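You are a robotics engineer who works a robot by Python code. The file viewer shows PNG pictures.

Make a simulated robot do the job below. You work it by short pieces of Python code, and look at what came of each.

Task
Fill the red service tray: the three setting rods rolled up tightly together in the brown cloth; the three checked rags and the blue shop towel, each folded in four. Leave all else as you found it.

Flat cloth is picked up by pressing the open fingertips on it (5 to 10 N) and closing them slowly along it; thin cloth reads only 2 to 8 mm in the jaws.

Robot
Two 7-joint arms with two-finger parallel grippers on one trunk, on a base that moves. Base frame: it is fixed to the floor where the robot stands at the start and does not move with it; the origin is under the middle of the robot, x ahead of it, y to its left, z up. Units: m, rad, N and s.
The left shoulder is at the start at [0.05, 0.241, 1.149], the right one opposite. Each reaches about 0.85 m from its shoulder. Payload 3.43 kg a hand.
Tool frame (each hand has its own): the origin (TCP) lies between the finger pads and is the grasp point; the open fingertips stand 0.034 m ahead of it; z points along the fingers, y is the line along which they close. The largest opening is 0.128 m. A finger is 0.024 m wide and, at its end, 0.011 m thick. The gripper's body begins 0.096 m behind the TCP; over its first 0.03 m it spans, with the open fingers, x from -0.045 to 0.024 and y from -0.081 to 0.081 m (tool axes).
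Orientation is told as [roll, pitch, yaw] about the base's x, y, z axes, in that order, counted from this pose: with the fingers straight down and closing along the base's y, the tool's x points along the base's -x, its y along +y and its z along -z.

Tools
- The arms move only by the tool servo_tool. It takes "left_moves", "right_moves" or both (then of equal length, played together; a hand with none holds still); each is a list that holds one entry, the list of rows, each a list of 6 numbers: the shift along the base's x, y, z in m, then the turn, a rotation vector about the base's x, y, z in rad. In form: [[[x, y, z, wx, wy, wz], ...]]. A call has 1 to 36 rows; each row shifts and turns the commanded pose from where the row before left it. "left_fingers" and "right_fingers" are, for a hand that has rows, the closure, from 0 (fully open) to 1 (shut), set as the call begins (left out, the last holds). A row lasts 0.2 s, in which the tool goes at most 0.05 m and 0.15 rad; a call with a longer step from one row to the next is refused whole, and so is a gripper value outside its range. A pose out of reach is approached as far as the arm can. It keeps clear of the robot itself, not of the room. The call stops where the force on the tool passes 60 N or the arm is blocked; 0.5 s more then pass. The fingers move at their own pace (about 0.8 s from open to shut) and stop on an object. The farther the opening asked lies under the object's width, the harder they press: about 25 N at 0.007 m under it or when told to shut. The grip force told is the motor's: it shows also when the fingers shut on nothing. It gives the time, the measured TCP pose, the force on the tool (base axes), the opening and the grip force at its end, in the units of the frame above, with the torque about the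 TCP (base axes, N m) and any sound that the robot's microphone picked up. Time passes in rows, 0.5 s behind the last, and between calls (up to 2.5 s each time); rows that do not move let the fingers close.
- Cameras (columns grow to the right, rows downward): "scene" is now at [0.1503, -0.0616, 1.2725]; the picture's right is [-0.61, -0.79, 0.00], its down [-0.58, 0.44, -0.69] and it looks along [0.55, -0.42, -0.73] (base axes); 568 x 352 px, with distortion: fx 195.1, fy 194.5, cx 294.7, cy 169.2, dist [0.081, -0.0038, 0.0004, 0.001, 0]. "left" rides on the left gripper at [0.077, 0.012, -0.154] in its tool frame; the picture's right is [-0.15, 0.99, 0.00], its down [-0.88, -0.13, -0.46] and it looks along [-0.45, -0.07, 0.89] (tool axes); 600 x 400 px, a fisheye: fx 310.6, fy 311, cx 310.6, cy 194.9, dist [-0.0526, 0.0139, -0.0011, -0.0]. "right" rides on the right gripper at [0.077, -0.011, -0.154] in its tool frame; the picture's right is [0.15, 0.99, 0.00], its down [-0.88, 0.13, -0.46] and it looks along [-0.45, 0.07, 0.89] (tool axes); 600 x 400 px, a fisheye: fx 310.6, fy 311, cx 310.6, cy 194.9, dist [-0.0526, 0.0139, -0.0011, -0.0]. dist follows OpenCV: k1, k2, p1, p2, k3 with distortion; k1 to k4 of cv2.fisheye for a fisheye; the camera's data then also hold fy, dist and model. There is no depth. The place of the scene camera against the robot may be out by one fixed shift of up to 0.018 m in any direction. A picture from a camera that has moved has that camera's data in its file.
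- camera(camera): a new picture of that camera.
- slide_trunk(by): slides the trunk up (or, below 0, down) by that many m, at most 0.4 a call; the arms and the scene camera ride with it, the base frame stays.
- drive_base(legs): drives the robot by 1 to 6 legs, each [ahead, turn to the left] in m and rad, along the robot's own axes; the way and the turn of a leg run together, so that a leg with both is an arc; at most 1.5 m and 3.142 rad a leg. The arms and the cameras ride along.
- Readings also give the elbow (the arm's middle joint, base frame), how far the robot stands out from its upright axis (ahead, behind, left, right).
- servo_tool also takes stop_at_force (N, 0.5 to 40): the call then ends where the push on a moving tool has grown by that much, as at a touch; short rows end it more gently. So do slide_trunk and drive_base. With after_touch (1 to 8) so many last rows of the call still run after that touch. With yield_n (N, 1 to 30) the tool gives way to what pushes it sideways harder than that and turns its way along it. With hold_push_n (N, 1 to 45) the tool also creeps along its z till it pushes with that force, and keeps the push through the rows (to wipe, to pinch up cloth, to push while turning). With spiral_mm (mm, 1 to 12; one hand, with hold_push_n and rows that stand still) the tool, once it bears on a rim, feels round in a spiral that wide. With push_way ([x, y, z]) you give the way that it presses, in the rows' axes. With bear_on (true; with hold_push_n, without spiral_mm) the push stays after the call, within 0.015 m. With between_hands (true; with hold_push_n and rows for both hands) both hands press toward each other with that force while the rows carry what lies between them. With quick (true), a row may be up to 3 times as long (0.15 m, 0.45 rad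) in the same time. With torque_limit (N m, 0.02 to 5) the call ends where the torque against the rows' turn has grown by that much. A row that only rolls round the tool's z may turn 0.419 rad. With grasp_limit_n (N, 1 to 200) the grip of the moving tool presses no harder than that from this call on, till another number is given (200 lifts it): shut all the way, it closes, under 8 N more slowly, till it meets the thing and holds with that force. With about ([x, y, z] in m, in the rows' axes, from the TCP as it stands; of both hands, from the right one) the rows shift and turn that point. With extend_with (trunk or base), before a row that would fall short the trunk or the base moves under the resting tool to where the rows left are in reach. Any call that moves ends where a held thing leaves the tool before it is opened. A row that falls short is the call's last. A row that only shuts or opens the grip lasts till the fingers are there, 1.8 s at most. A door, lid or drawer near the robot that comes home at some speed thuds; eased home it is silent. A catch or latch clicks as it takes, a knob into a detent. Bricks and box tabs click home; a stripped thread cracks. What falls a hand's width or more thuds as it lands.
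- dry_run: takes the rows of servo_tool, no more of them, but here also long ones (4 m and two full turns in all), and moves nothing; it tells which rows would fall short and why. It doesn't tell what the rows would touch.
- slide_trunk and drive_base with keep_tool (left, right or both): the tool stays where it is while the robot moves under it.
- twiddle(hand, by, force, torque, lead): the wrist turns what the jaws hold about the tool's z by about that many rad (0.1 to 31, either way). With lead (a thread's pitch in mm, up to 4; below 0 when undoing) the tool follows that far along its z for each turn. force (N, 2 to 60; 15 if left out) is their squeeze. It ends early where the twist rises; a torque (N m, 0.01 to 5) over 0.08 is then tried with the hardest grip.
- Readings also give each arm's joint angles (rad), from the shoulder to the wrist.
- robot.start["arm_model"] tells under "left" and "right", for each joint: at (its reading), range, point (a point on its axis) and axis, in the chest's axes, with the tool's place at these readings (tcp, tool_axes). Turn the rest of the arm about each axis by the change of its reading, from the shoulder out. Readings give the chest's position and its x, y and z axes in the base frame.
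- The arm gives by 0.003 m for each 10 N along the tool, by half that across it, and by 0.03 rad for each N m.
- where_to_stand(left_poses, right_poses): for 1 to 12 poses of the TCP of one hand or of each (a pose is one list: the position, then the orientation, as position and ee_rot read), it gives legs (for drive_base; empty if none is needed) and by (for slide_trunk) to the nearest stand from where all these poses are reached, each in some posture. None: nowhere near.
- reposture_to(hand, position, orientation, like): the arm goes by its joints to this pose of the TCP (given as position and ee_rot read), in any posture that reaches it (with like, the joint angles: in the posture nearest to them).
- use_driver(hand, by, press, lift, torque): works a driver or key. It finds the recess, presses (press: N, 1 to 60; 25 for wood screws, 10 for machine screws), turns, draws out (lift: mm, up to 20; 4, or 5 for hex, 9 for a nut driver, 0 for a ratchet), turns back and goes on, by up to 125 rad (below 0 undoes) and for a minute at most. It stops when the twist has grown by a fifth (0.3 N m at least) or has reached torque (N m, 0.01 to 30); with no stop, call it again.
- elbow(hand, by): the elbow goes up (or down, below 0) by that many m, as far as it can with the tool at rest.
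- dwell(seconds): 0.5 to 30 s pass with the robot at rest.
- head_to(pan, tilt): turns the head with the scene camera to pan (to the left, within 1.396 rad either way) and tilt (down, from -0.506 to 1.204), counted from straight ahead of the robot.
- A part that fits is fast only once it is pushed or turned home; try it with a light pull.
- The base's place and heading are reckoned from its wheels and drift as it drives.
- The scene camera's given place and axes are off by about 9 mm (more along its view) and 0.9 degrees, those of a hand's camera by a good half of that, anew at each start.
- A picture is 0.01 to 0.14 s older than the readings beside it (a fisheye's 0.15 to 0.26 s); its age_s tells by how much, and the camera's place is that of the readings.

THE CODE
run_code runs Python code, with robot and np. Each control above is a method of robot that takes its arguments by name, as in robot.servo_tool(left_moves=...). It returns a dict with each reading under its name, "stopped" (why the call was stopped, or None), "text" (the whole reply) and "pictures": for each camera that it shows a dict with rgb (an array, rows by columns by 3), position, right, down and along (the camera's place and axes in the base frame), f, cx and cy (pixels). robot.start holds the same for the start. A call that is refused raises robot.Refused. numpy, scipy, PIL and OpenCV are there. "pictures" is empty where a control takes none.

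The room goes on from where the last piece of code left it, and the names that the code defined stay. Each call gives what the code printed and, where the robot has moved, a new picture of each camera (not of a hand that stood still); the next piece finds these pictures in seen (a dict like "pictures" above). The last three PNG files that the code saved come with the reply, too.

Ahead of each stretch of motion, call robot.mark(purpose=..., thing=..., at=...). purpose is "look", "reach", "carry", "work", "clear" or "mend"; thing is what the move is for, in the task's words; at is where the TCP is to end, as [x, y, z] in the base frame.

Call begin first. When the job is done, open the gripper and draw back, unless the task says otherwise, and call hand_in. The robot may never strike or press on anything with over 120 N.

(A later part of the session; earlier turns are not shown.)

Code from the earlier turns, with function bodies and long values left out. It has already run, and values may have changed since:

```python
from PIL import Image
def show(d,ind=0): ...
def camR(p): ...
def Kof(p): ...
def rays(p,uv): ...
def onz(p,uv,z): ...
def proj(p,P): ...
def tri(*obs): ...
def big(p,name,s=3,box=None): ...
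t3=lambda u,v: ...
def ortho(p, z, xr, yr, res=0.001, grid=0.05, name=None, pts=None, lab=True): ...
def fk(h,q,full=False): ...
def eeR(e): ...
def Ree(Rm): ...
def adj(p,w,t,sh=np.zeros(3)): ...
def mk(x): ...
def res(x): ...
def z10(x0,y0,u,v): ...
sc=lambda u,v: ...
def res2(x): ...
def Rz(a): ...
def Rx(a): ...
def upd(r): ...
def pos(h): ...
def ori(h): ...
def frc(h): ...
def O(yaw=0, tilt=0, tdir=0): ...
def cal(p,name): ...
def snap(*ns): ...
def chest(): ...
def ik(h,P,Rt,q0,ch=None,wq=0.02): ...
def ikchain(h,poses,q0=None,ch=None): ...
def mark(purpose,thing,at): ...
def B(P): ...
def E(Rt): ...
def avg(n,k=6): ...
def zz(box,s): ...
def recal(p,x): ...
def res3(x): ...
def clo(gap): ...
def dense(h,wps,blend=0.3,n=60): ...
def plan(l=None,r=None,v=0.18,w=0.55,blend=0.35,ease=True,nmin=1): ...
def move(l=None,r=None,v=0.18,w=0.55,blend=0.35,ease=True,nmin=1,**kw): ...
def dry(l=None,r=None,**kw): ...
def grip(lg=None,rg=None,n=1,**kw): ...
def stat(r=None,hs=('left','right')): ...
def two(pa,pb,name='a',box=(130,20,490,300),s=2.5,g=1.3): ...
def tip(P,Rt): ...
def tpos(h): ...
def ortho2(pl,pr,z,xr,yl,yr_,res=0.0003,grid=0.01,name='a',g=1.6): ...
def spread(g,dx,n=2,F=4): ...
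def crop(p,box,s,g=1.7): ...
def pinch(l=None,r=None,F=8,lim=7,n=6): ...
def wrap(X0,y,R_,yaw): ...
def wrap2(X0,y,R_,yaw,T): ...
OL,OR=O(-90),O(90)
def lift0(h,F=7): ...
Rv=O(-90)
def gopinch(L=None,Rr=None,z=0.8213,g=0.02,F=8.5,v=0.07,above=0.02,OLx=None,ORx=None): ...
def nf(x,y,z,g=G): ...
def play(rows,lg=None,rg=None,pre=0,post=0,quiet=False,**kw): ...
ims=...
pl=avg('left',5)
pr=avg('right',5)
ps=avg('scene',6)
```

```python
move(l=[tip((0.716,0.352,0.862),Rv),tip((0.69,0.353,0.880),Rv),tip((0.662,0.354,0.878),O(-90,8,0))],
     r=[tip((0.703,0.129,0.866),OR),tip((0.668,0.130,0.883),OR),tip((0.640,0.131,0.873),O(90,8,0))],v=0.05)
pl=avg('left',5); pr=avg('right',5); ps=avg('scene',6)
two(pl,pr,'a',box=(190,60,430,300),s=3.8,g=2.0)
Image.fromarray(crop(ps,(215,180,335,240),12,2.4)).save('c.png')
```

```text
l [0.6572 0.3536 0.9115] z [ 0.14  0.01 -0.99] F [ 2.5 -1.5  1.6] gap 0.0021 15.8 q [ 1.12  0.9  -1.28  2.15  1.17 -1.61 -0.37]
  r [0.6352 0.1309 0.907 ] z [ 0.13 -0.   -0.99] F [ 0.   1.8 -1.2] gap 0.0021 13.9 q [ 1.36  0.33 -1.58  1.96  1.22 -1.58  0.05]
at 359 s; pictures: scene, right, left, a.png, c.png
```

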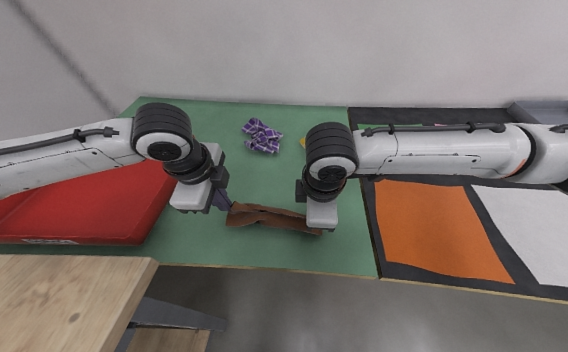

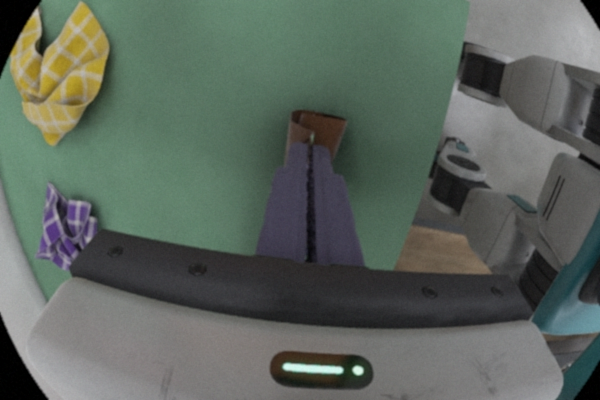

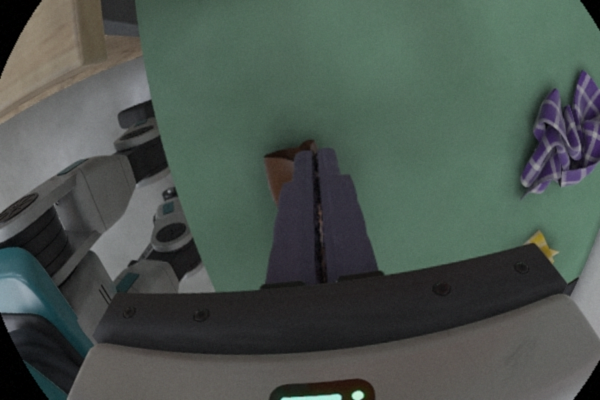

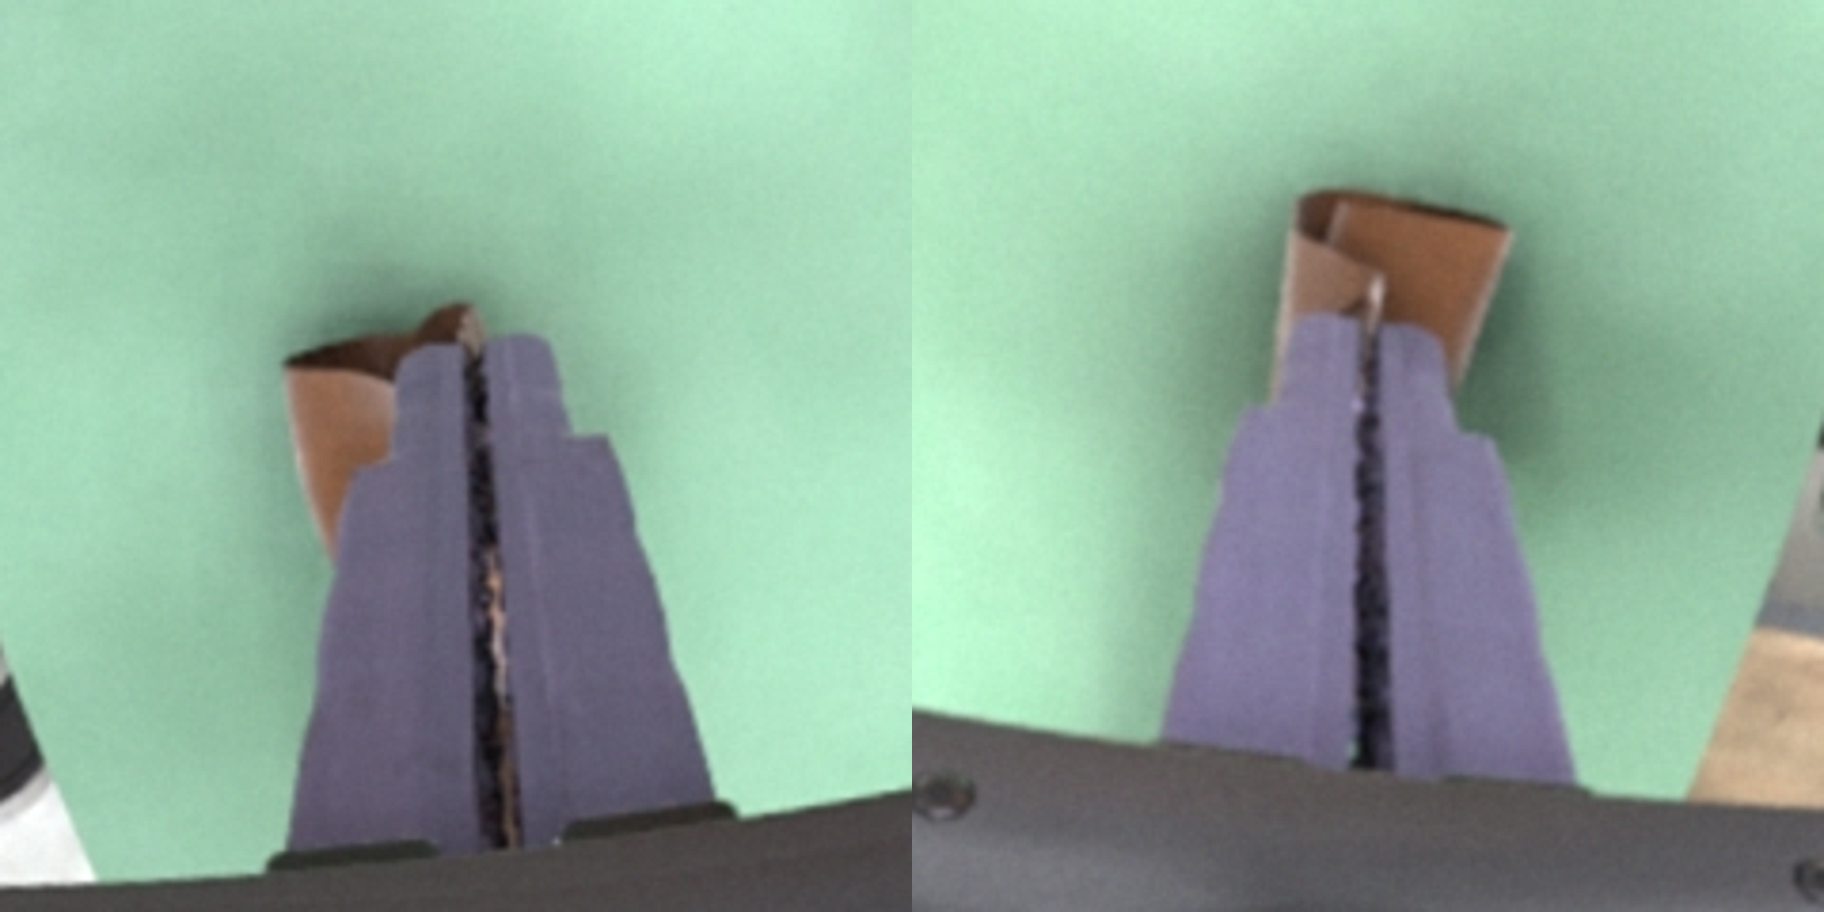

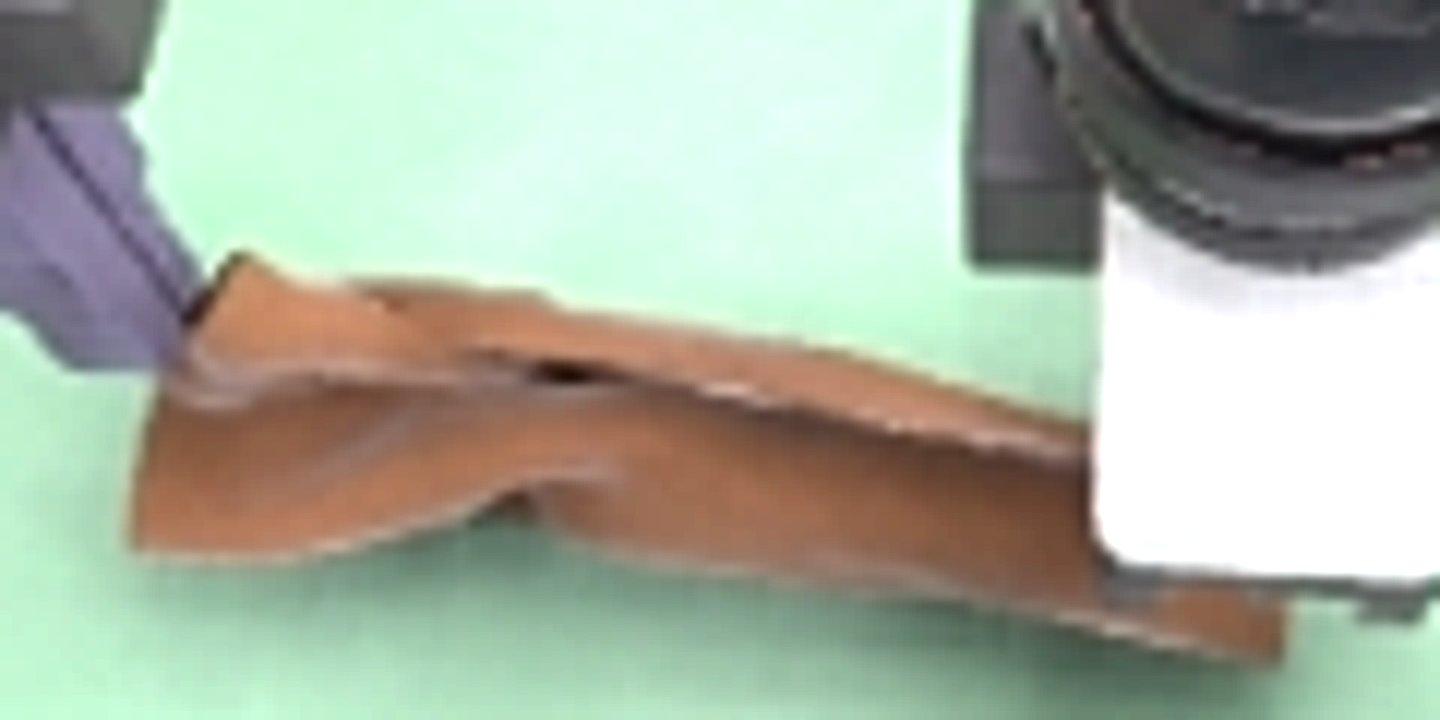

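```python
ortho2(pl,pr,0.84,(0.58,0.72),(0.27,0.39),(0.08,0.20),res=0.0002,name='b',g=2.0)
ims=[ortho(ps,z,(0.58,0.72),(0.09,0.39),res=0.00025,grid=0.01) for z in (0.83,0.855)]
Image.fromarray(np.clip(np.vstack(ims)*2.2,0,255).astype(np.uint8)).save('a.png')
```

```text
at 359 s; pictures: b.png, a.png
```

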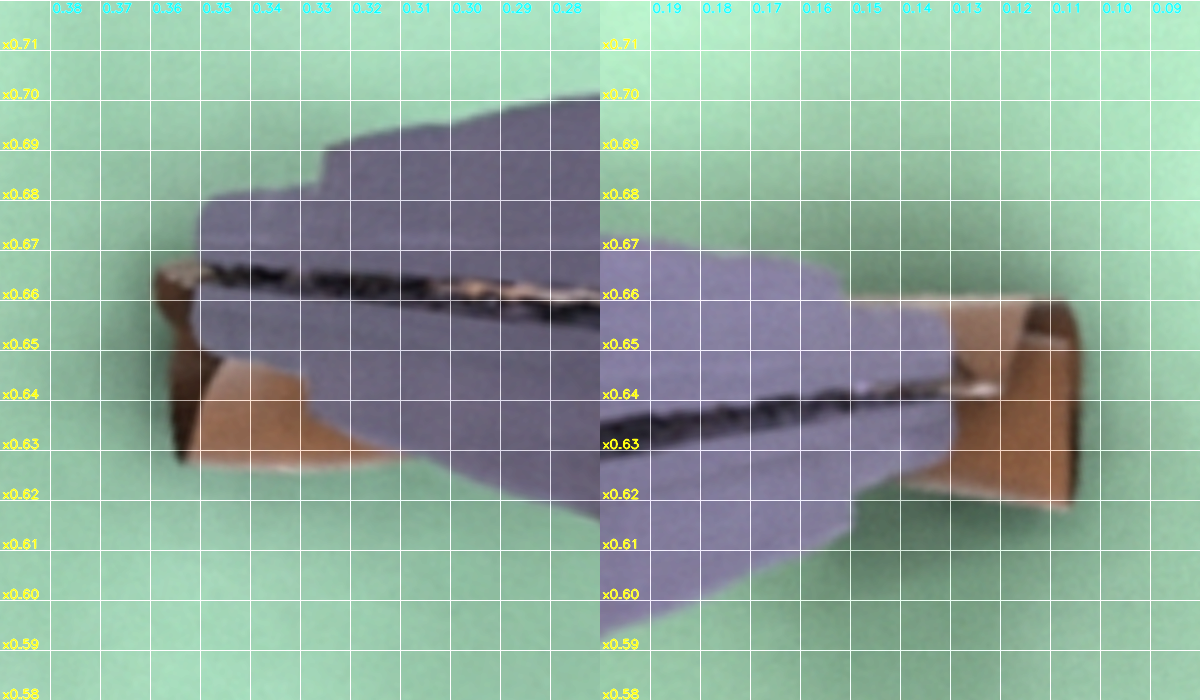

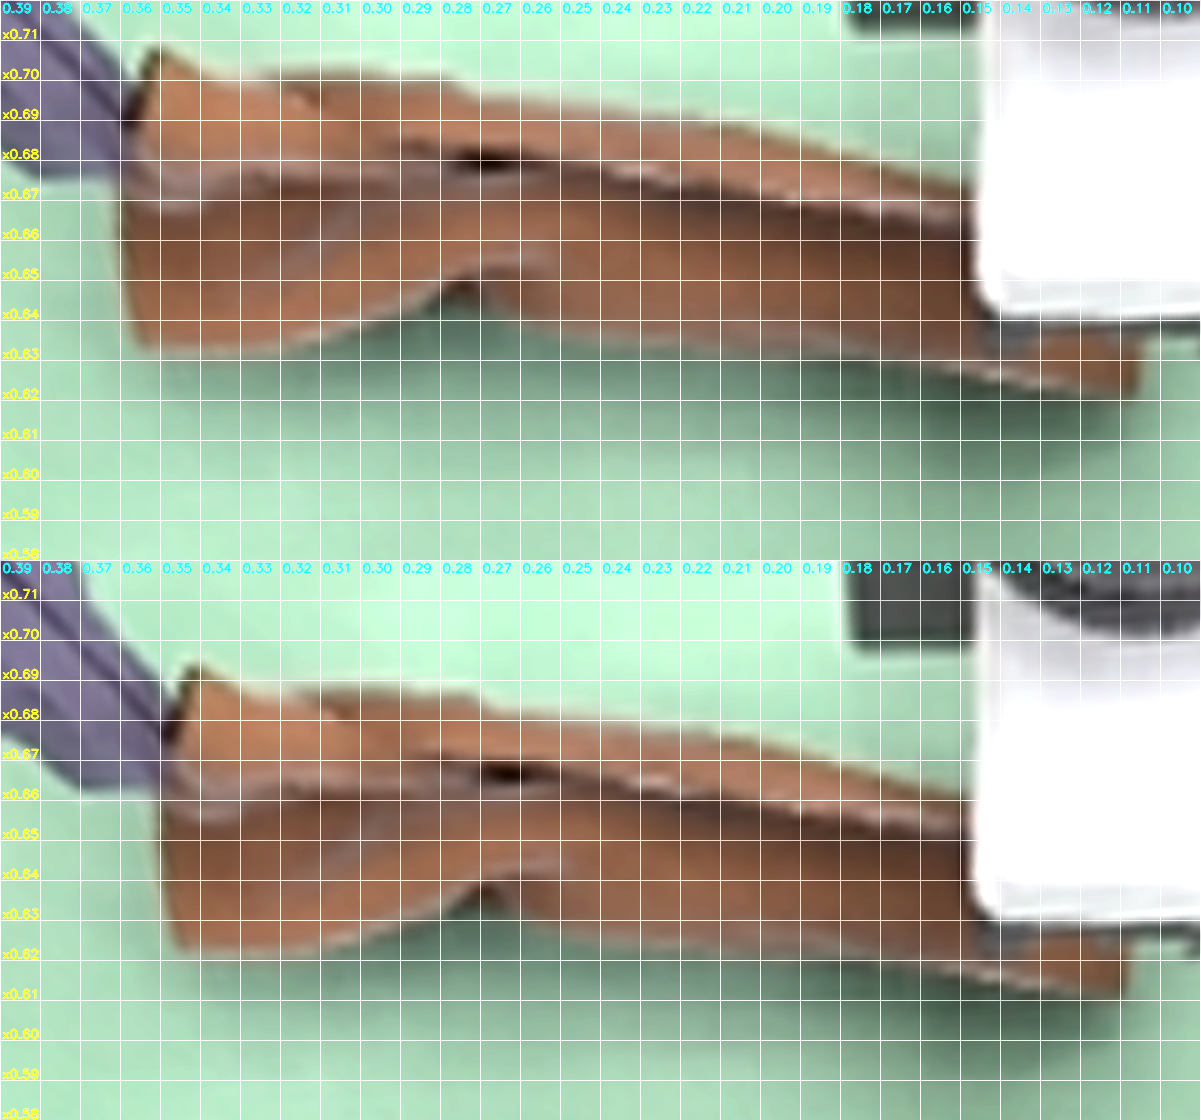

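```python
move(l=[tip((0.664,0.353,0.876),O(-90,4,0))],r=[tip((0.620,0.133,0.853),O(90,25,0))],v=0.04,w=0.4)
grip(rg=0.018,quiet=True)
mark('reach','roll, to hold it',(0.659,0.228,0.93))
Rry=O(83)
move(r=[tip((0.610,0.133,0.882),O(90,18,0)),tip((0.635,0.17,0.90),O(86,6,0)),tip((0.657,0.228,0.89),Rry)],v=0.14,blend=0.3)
grip(rg=0.06,quiet=True)
pr=avg('right',5); ps=avg('scene',6); pl=avg('left',4)
im=ortho(pr,0.845,(0.59,0.73),(0.10,0.36),res=0.0002,grid=0.01); Image.fromarray(np.clip(im*2.0,0,255).astype(np.uint8)).save('b.png')
Image.fromarray(crop(ps,(215,180,335,245),12,2.4)).save('c.png')
```

```text
l [0.6612 0.3533 0.9097] z [ 0.07 -0.   -1.  ] F [ 0.3 -2.   0.3] gap 0.0021 15.6 q [ 1.13  0.87 -1.27  2.08  1.23 -1.63 -0.42]
  r [0.6056 0.133  0.8843] z [ 0.43  0.   -0.9 ] F [0.8 2.  0.2] gap 0.0021 14.5 q [ 1.31  0.27 -1.78  2.19  0.79 -1.66  0.37]
  r [0.6565 0.2281 0.9237] z [ 0.  0. -1.] F [-0.5  0.4  0.7] gap 0.0182 0.1 q [ 1.36  0.   -1.49  1.5   1.36 -1.63  0.03]
at 365 s; pictures: scene, right, left, b.png, c.png
```

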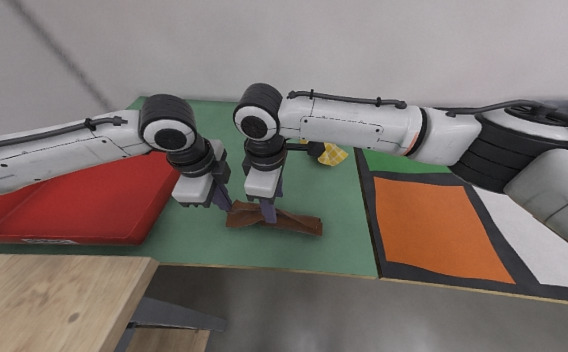

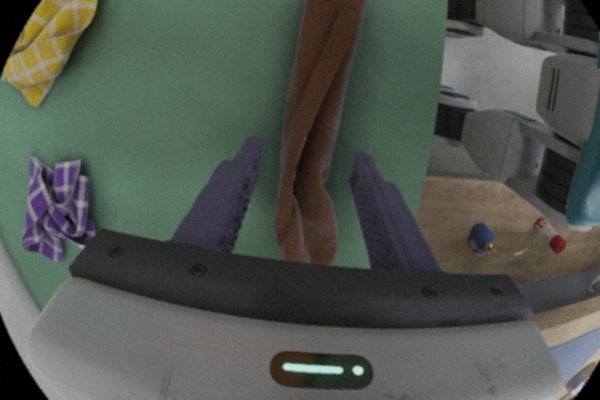

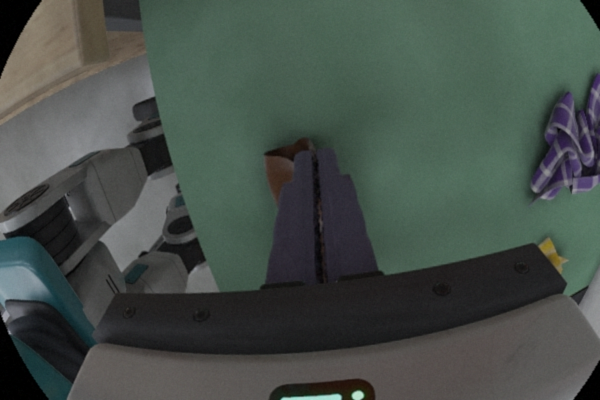

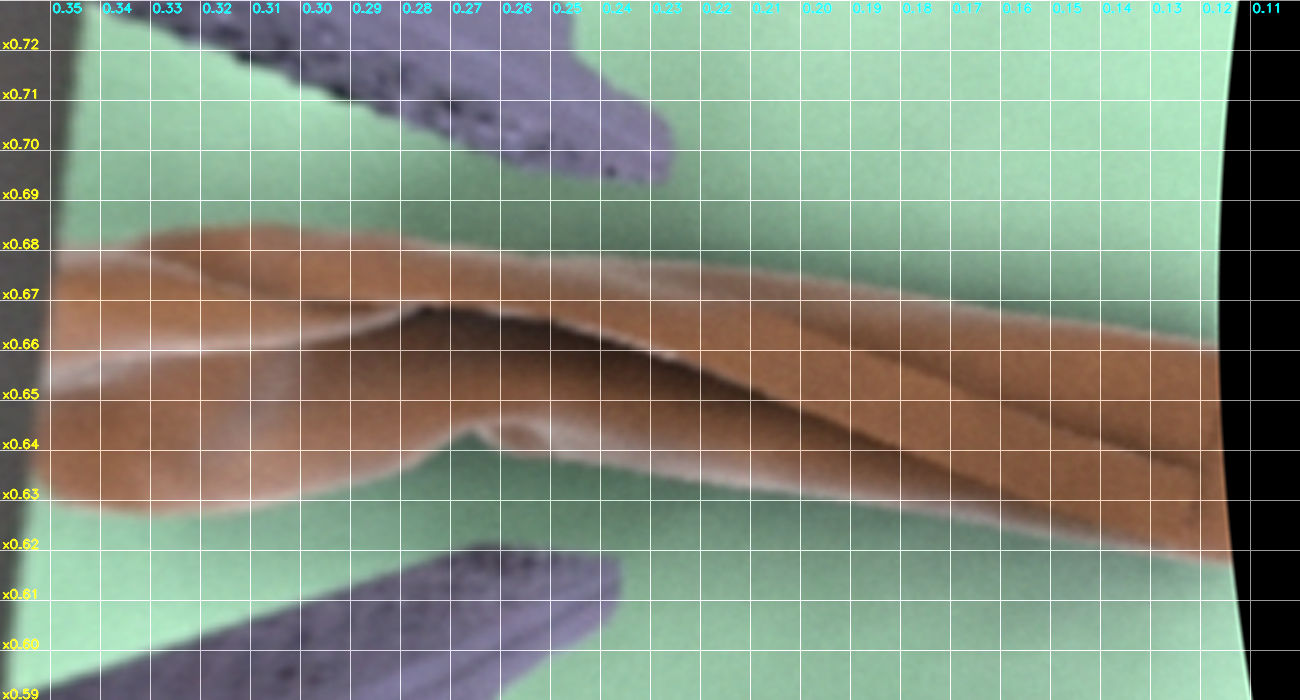

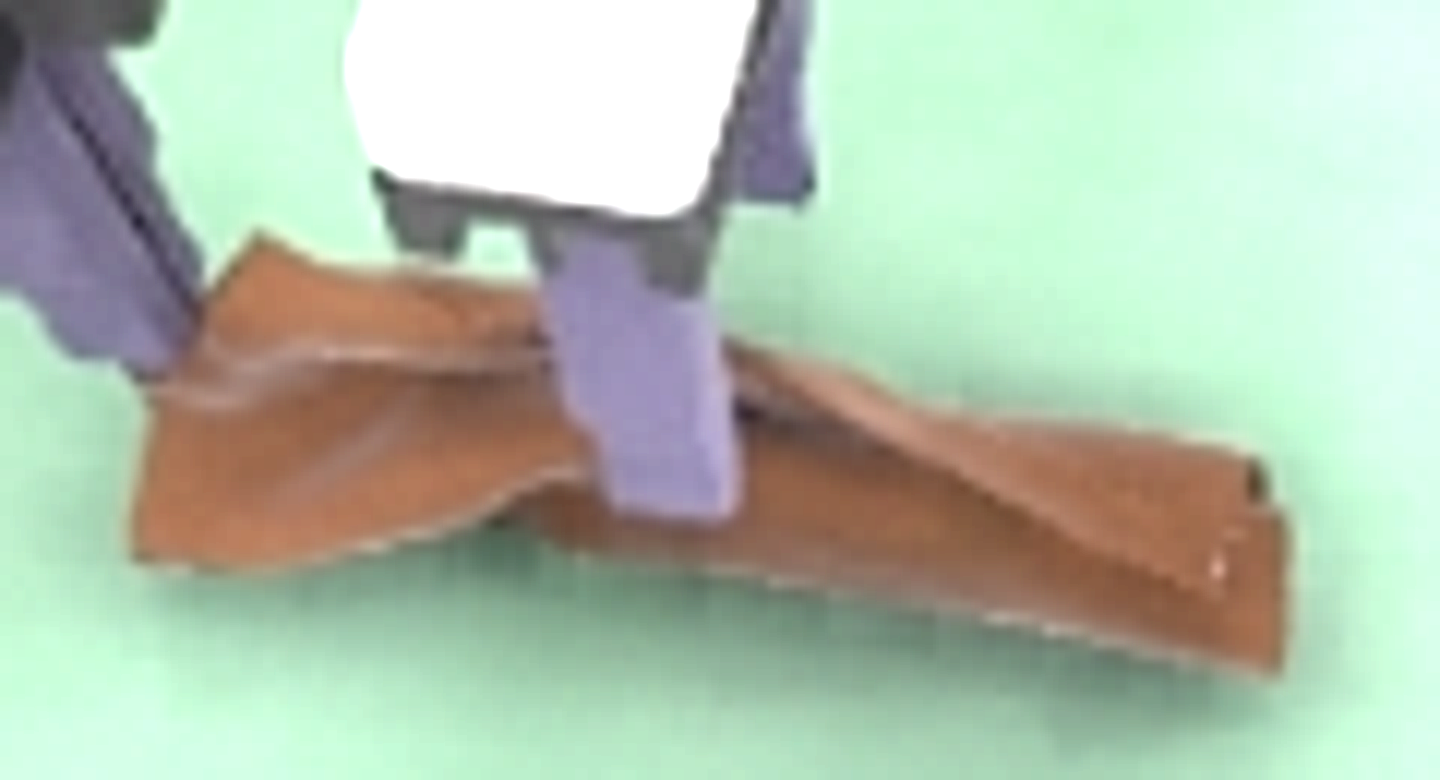

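```python
move(r=[tip((0.658,0.228,0.86),Rry),tip((0.659,0.228,0.8243),Rry)],v=0.06,blend=0.25)
grip(rg=0.0,grasp_limit_n=7,n=2,quiet=True)
grip(rg=0.0,grasp_limit_n=200,n=2)
f0=frc('left').copy()
mark('work','brown cloth round the rods',(0.70,0.35,0.93))
move(l=[tip((0.688,0.351,0.885),Rv),tip((0.70,0.349,0.897),Rv)],v=0.025,stop_at_force=7,lg=0,grasp_limit_n=20)
print(frc('left')-f0)
pr=avg('right',5); ps=avg('scene',6); pl=avg('left',4)
Image.fromarray(np.hstack([crop(pl,(220,110,400,290),5,2.2),crop(pr,(220,130,400,310),5,2.2)])).save('b.png')
Image.fromarray(crop(ps,(215,175,335,240),12,2.4)).save('c.png')
```

```text
r [0.6589 0.2279 0.858 ] z [ 0.  0. -1.] F [-0.5  0.2  0.5] gap 0.06 0.0 q [ 1.26 -0.   -1.57  1.44  1.26 -1.53 -0.  ]
  r [0.6591 0.229  0.8608] z [ 0.01  0.   -1.  ] F [-0.7  1.2  4.3] gap 0.0267 23.7 q [ 1.26 -0.01 -1.57  1.44  1.26 -1.53  0.  ]
  l [0.7001 0.3485 0.9298] z [-0. -0. -1.] F [ 0.1 -2.7 -1.1] gap 0.0021 15.3 q [ 1.22  0.77 -1.26  1.86  1.35 -1.7  -0.53]
[-0.6126 -1.7392  0.3   ]
at 376 s; pictures: scene, right, left, b.png, c.png
```

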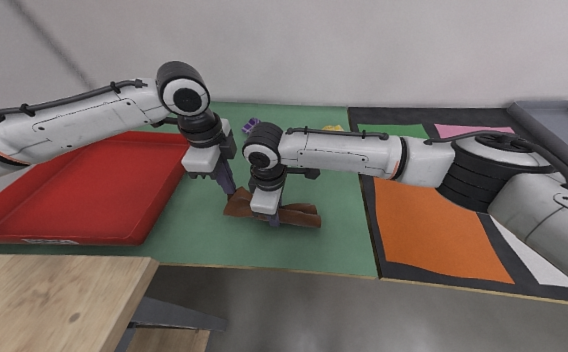

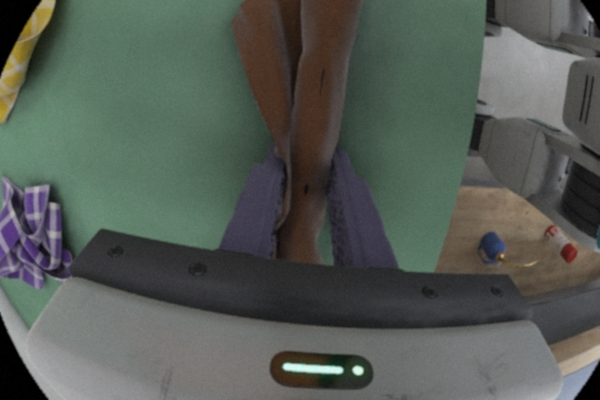

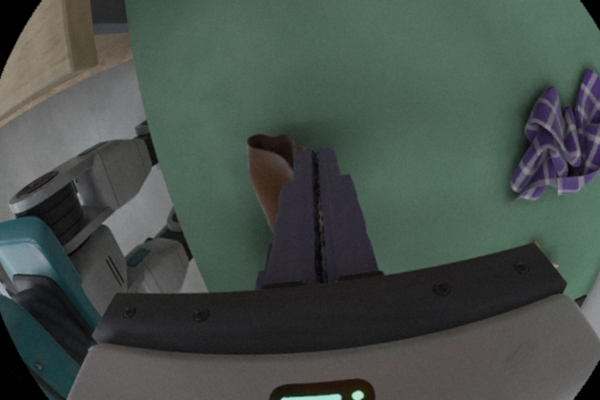

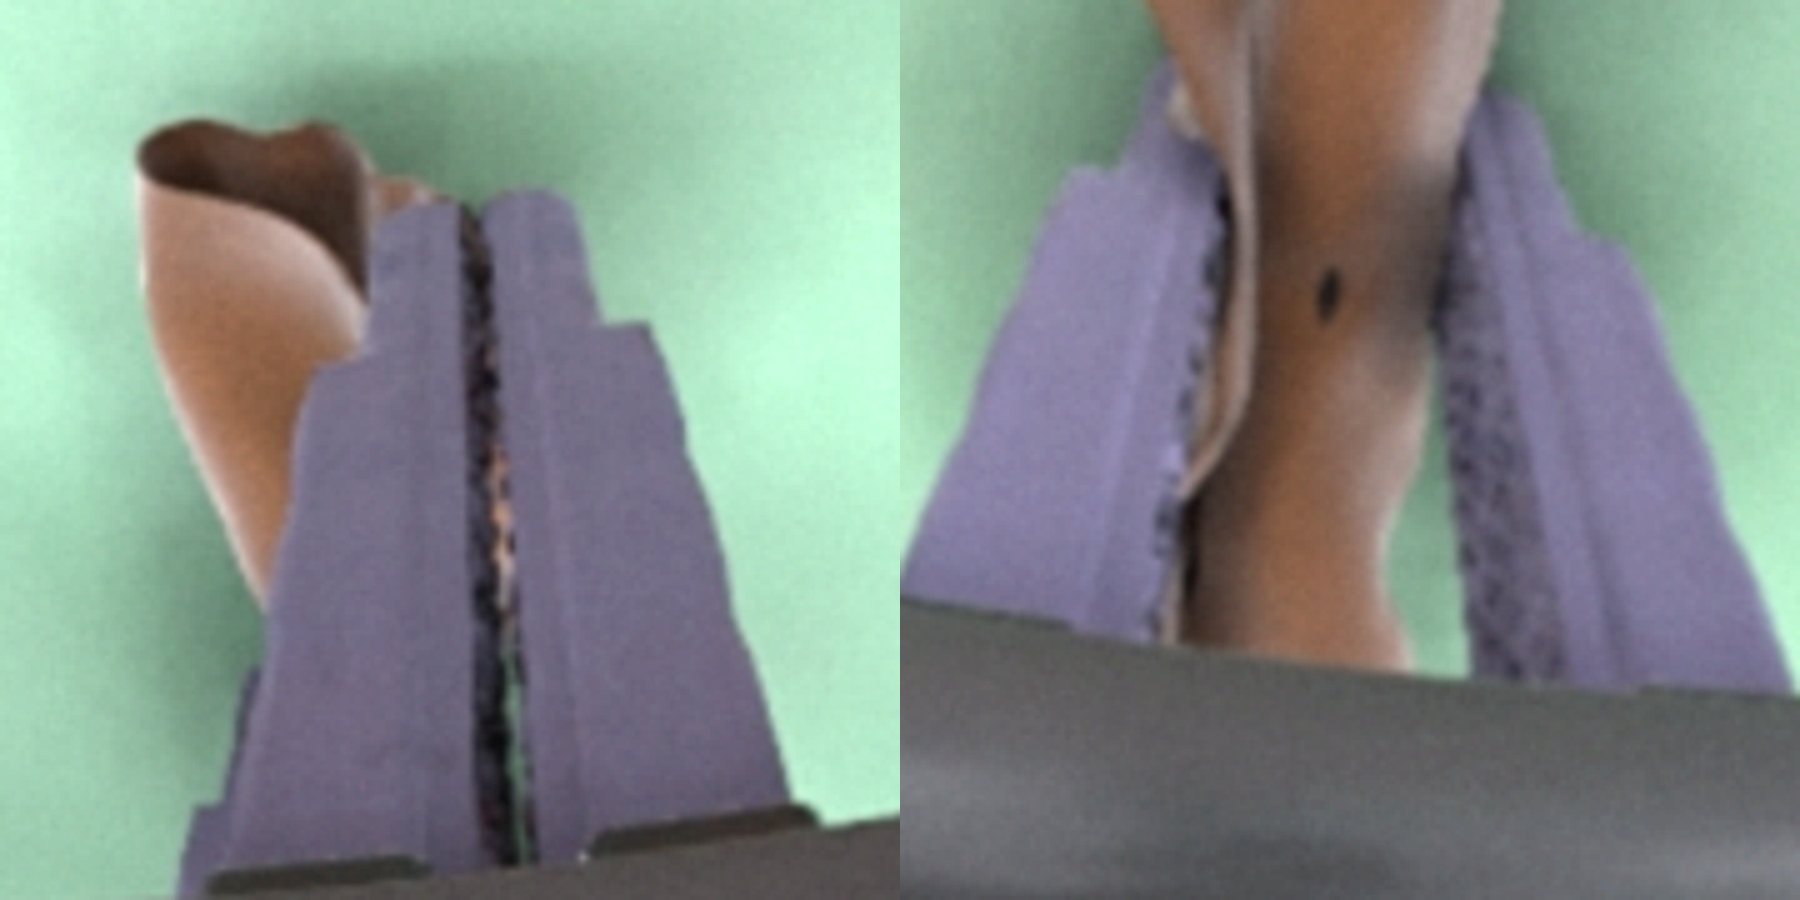

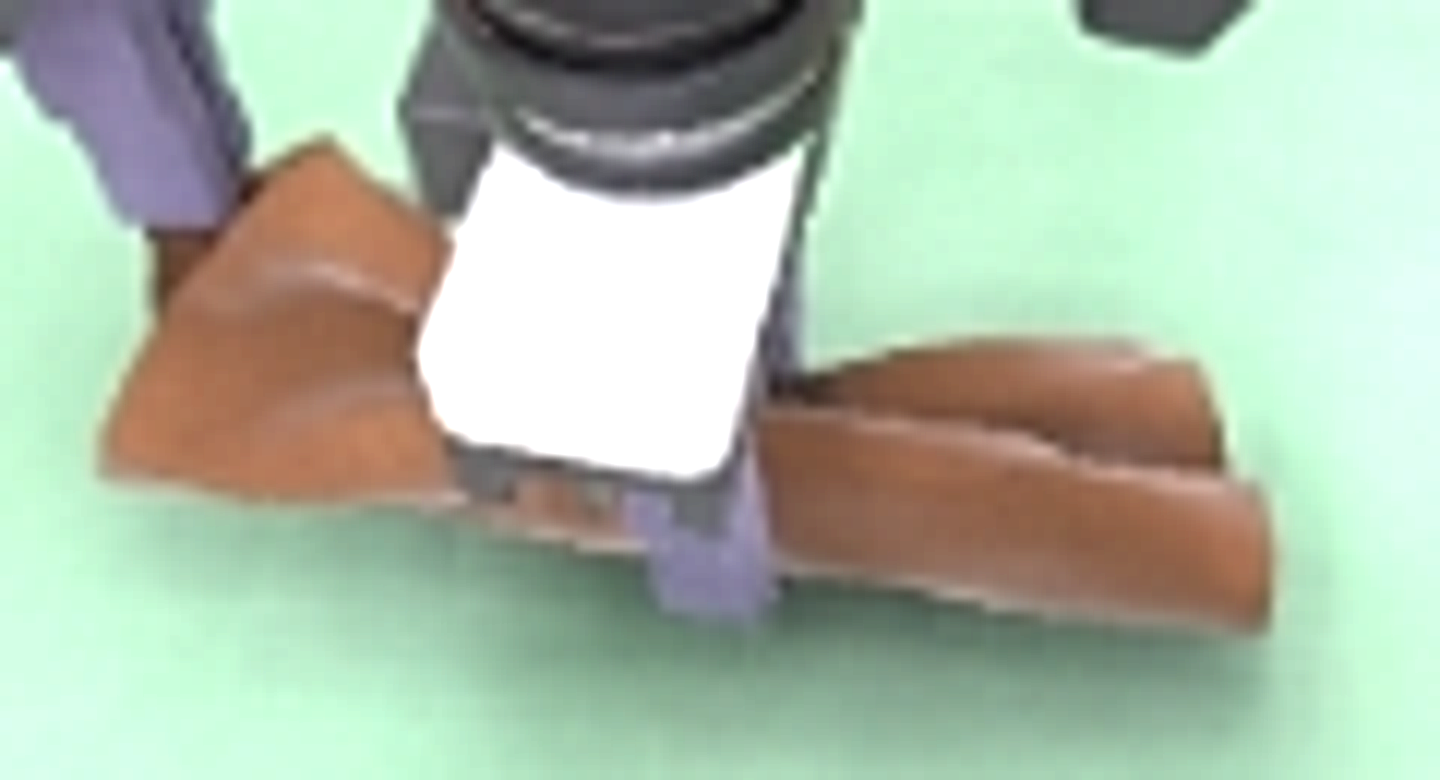

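```python
mark('mend','brown cloth round the rods',(0.735,0.35,0.862))
grip(rg=0.05,quiet=True)
move(l=[tip((0.705,0.349,0.885),Rv),tip((0.728,0.351,0.86),Rv),tip((0.735,0.353,0.83),Rv)],
     r=[tip((0.659,0.229,0.86),Rry),tip((0.657,0.229,0.885),Rry),tip((0.657,0.229,0.887),Rry)],v=0.09,quiet=True)
grip(lg=0.02,quiet=True)
move(l=[tip((0.735,0.355,0.875),Rv),tip((0.68,0.39,0.90),Rv)],v=0.15)
pr=avg('right',5); ps=avg('scene',6); pl=avg('left',4)
im=ortho(pr,0.84,(0.60,0.77),(0.10,0.36),res=0.00022,grid=0.01); Image.fromarray(np.clip(im*2.0,0,255).astype(np.uint8)).save('b.png')
Image.fromarray(crop(ps,(215,175,335,240),12,2.4)).save('c.png')
Image.fromarray(crop(pl,(220,130,420,300),6,2.2)).save('a.png')
```

```text
l [0.6799 0.3905 0.9339] z [-0. -0. -1.] F [ 1.6 -3.5 -1.3] gap 0.02 0.1 q [ 1.18  0.92 -1.22  1.96  1.37 -1.69 -0.58]
at 382 s; pictures: scene, right, left, b.png, c.png, a.png
```

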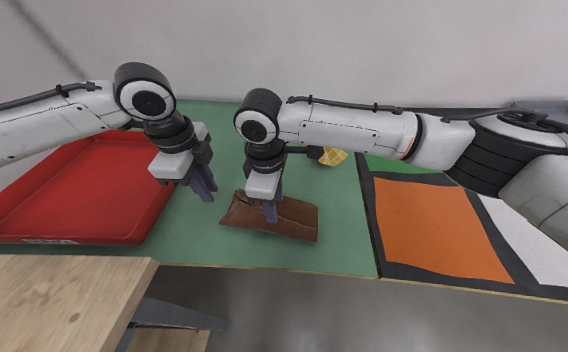

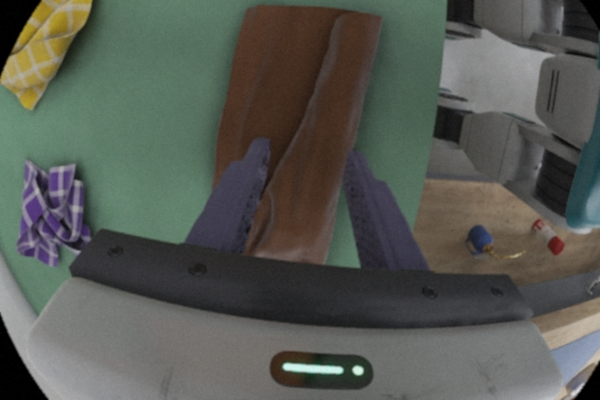

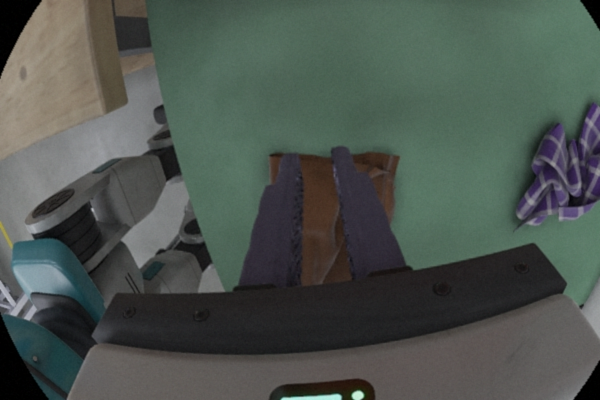

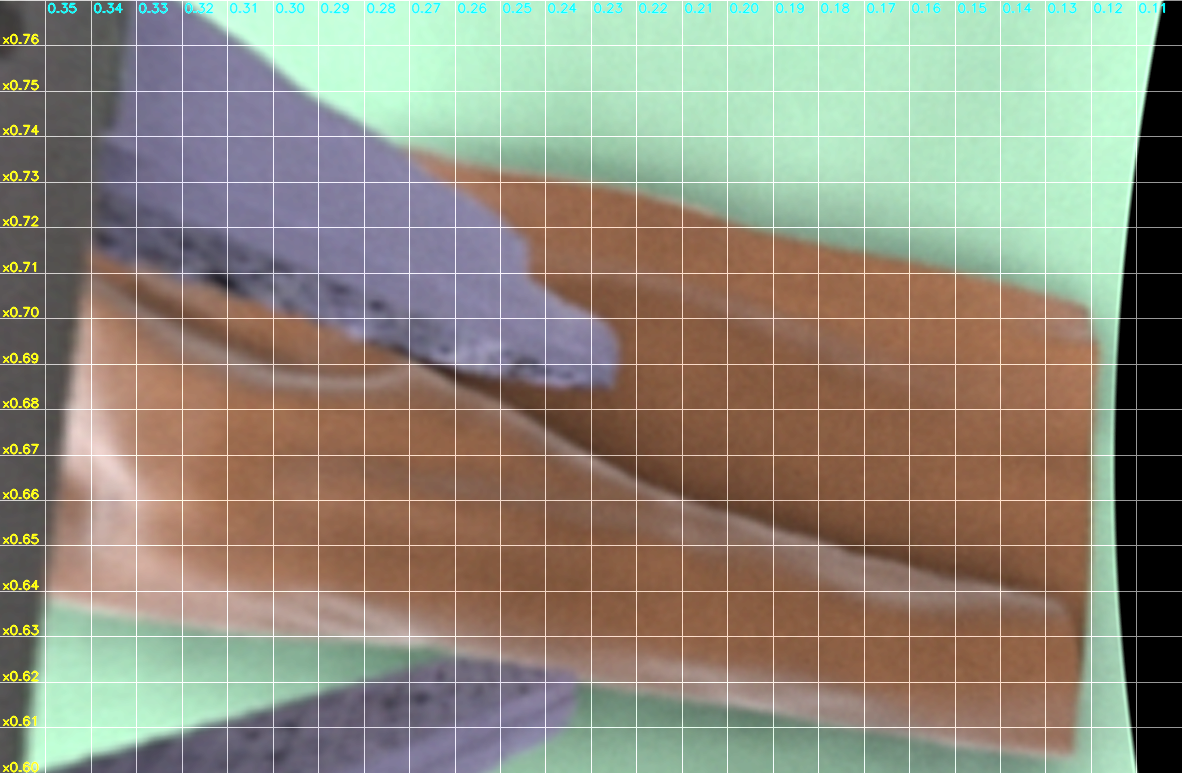

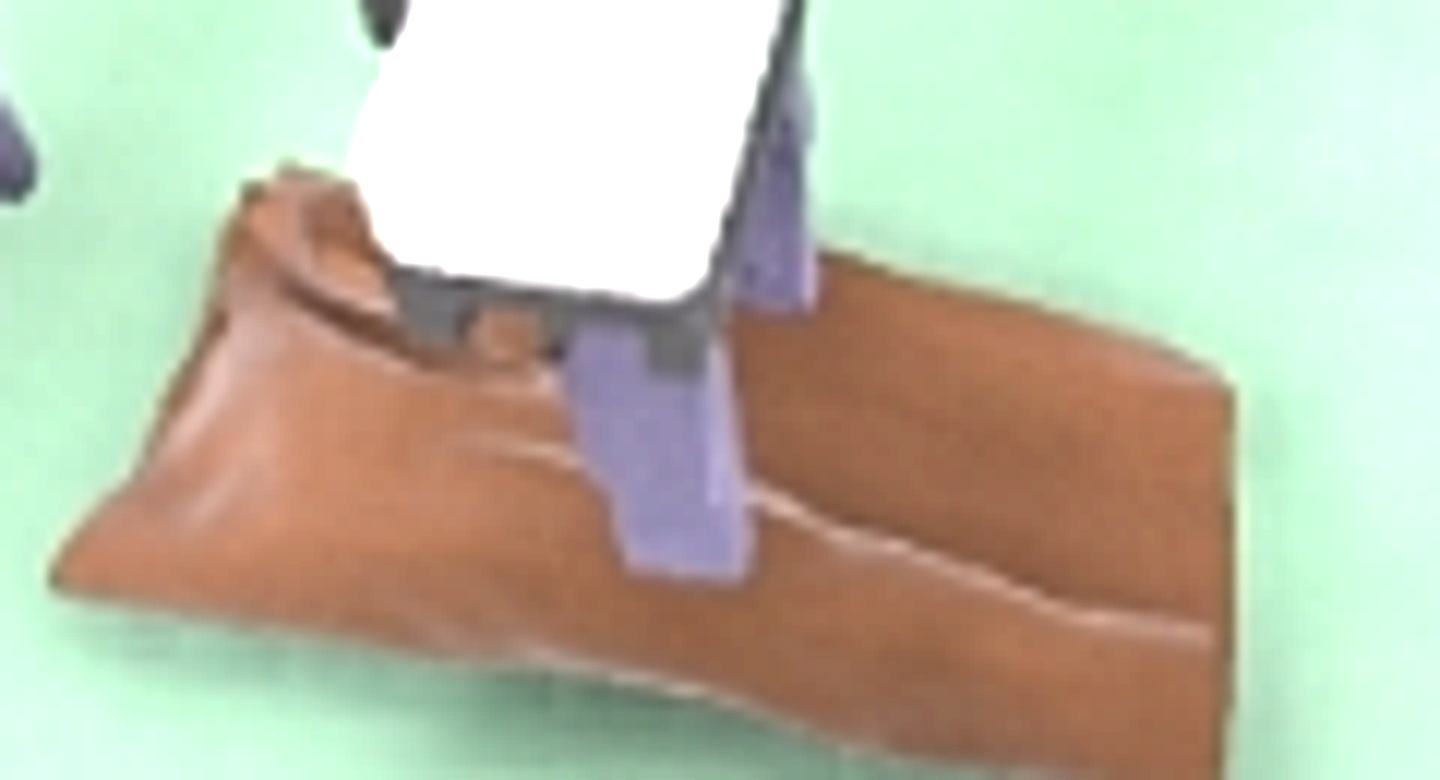

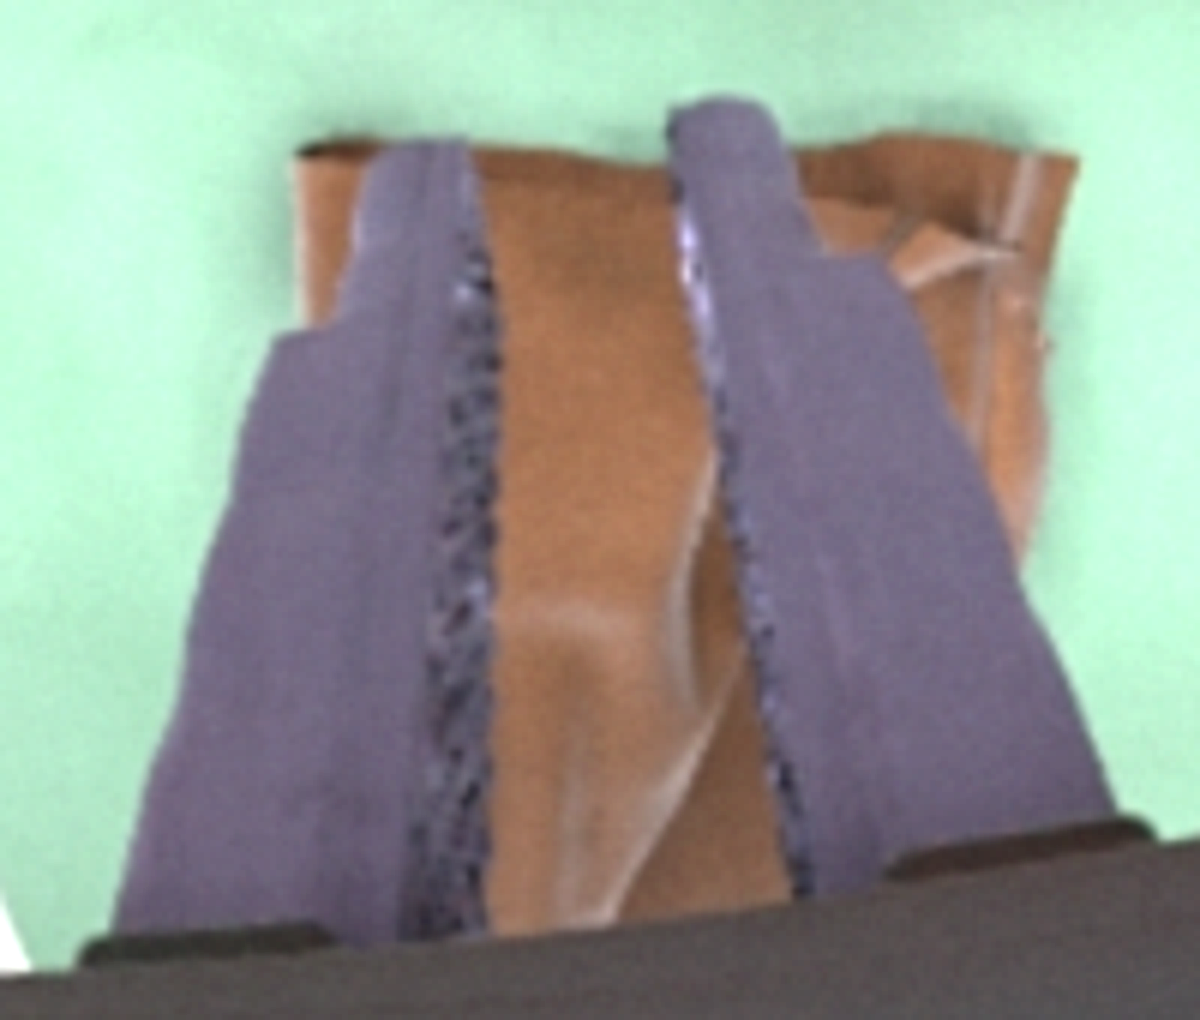

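```python
stat()
```

```text
  l [0.6799 0.3905 0.9339] z [-0. -0. -1.] F [ 1.6 -3.5 -1.3] gap 0.02 0.1 q [ 1.18  0.92 -1.22  1.96  1.37 -1.69 -0.58]
  r [0.6558 0.2271 0.9177] z [-0.01 -0.01 -1.  ] F [-0.1  0.5 -0.7] gap 0.0501 0.0 q [ 1.34  0.   -1.49  1.49  1.34 -1.64  0.02]
at 382 s; pictures: none, as the robot has not moved
```

```python
ps=avg('scene'); pl=avg('left'); pr=avg('right')
big(ps,'a',2.5)
two(pl,pr,'b',box=(0,0,600,400),s=1.5,g=1.3)
ortho(ps,0.83,(0.52,0.92),(-0.05,0.50),0.0005,0.05,'c')
```

```text
at 382 s; pictures: a.png, b.png, c.png
```

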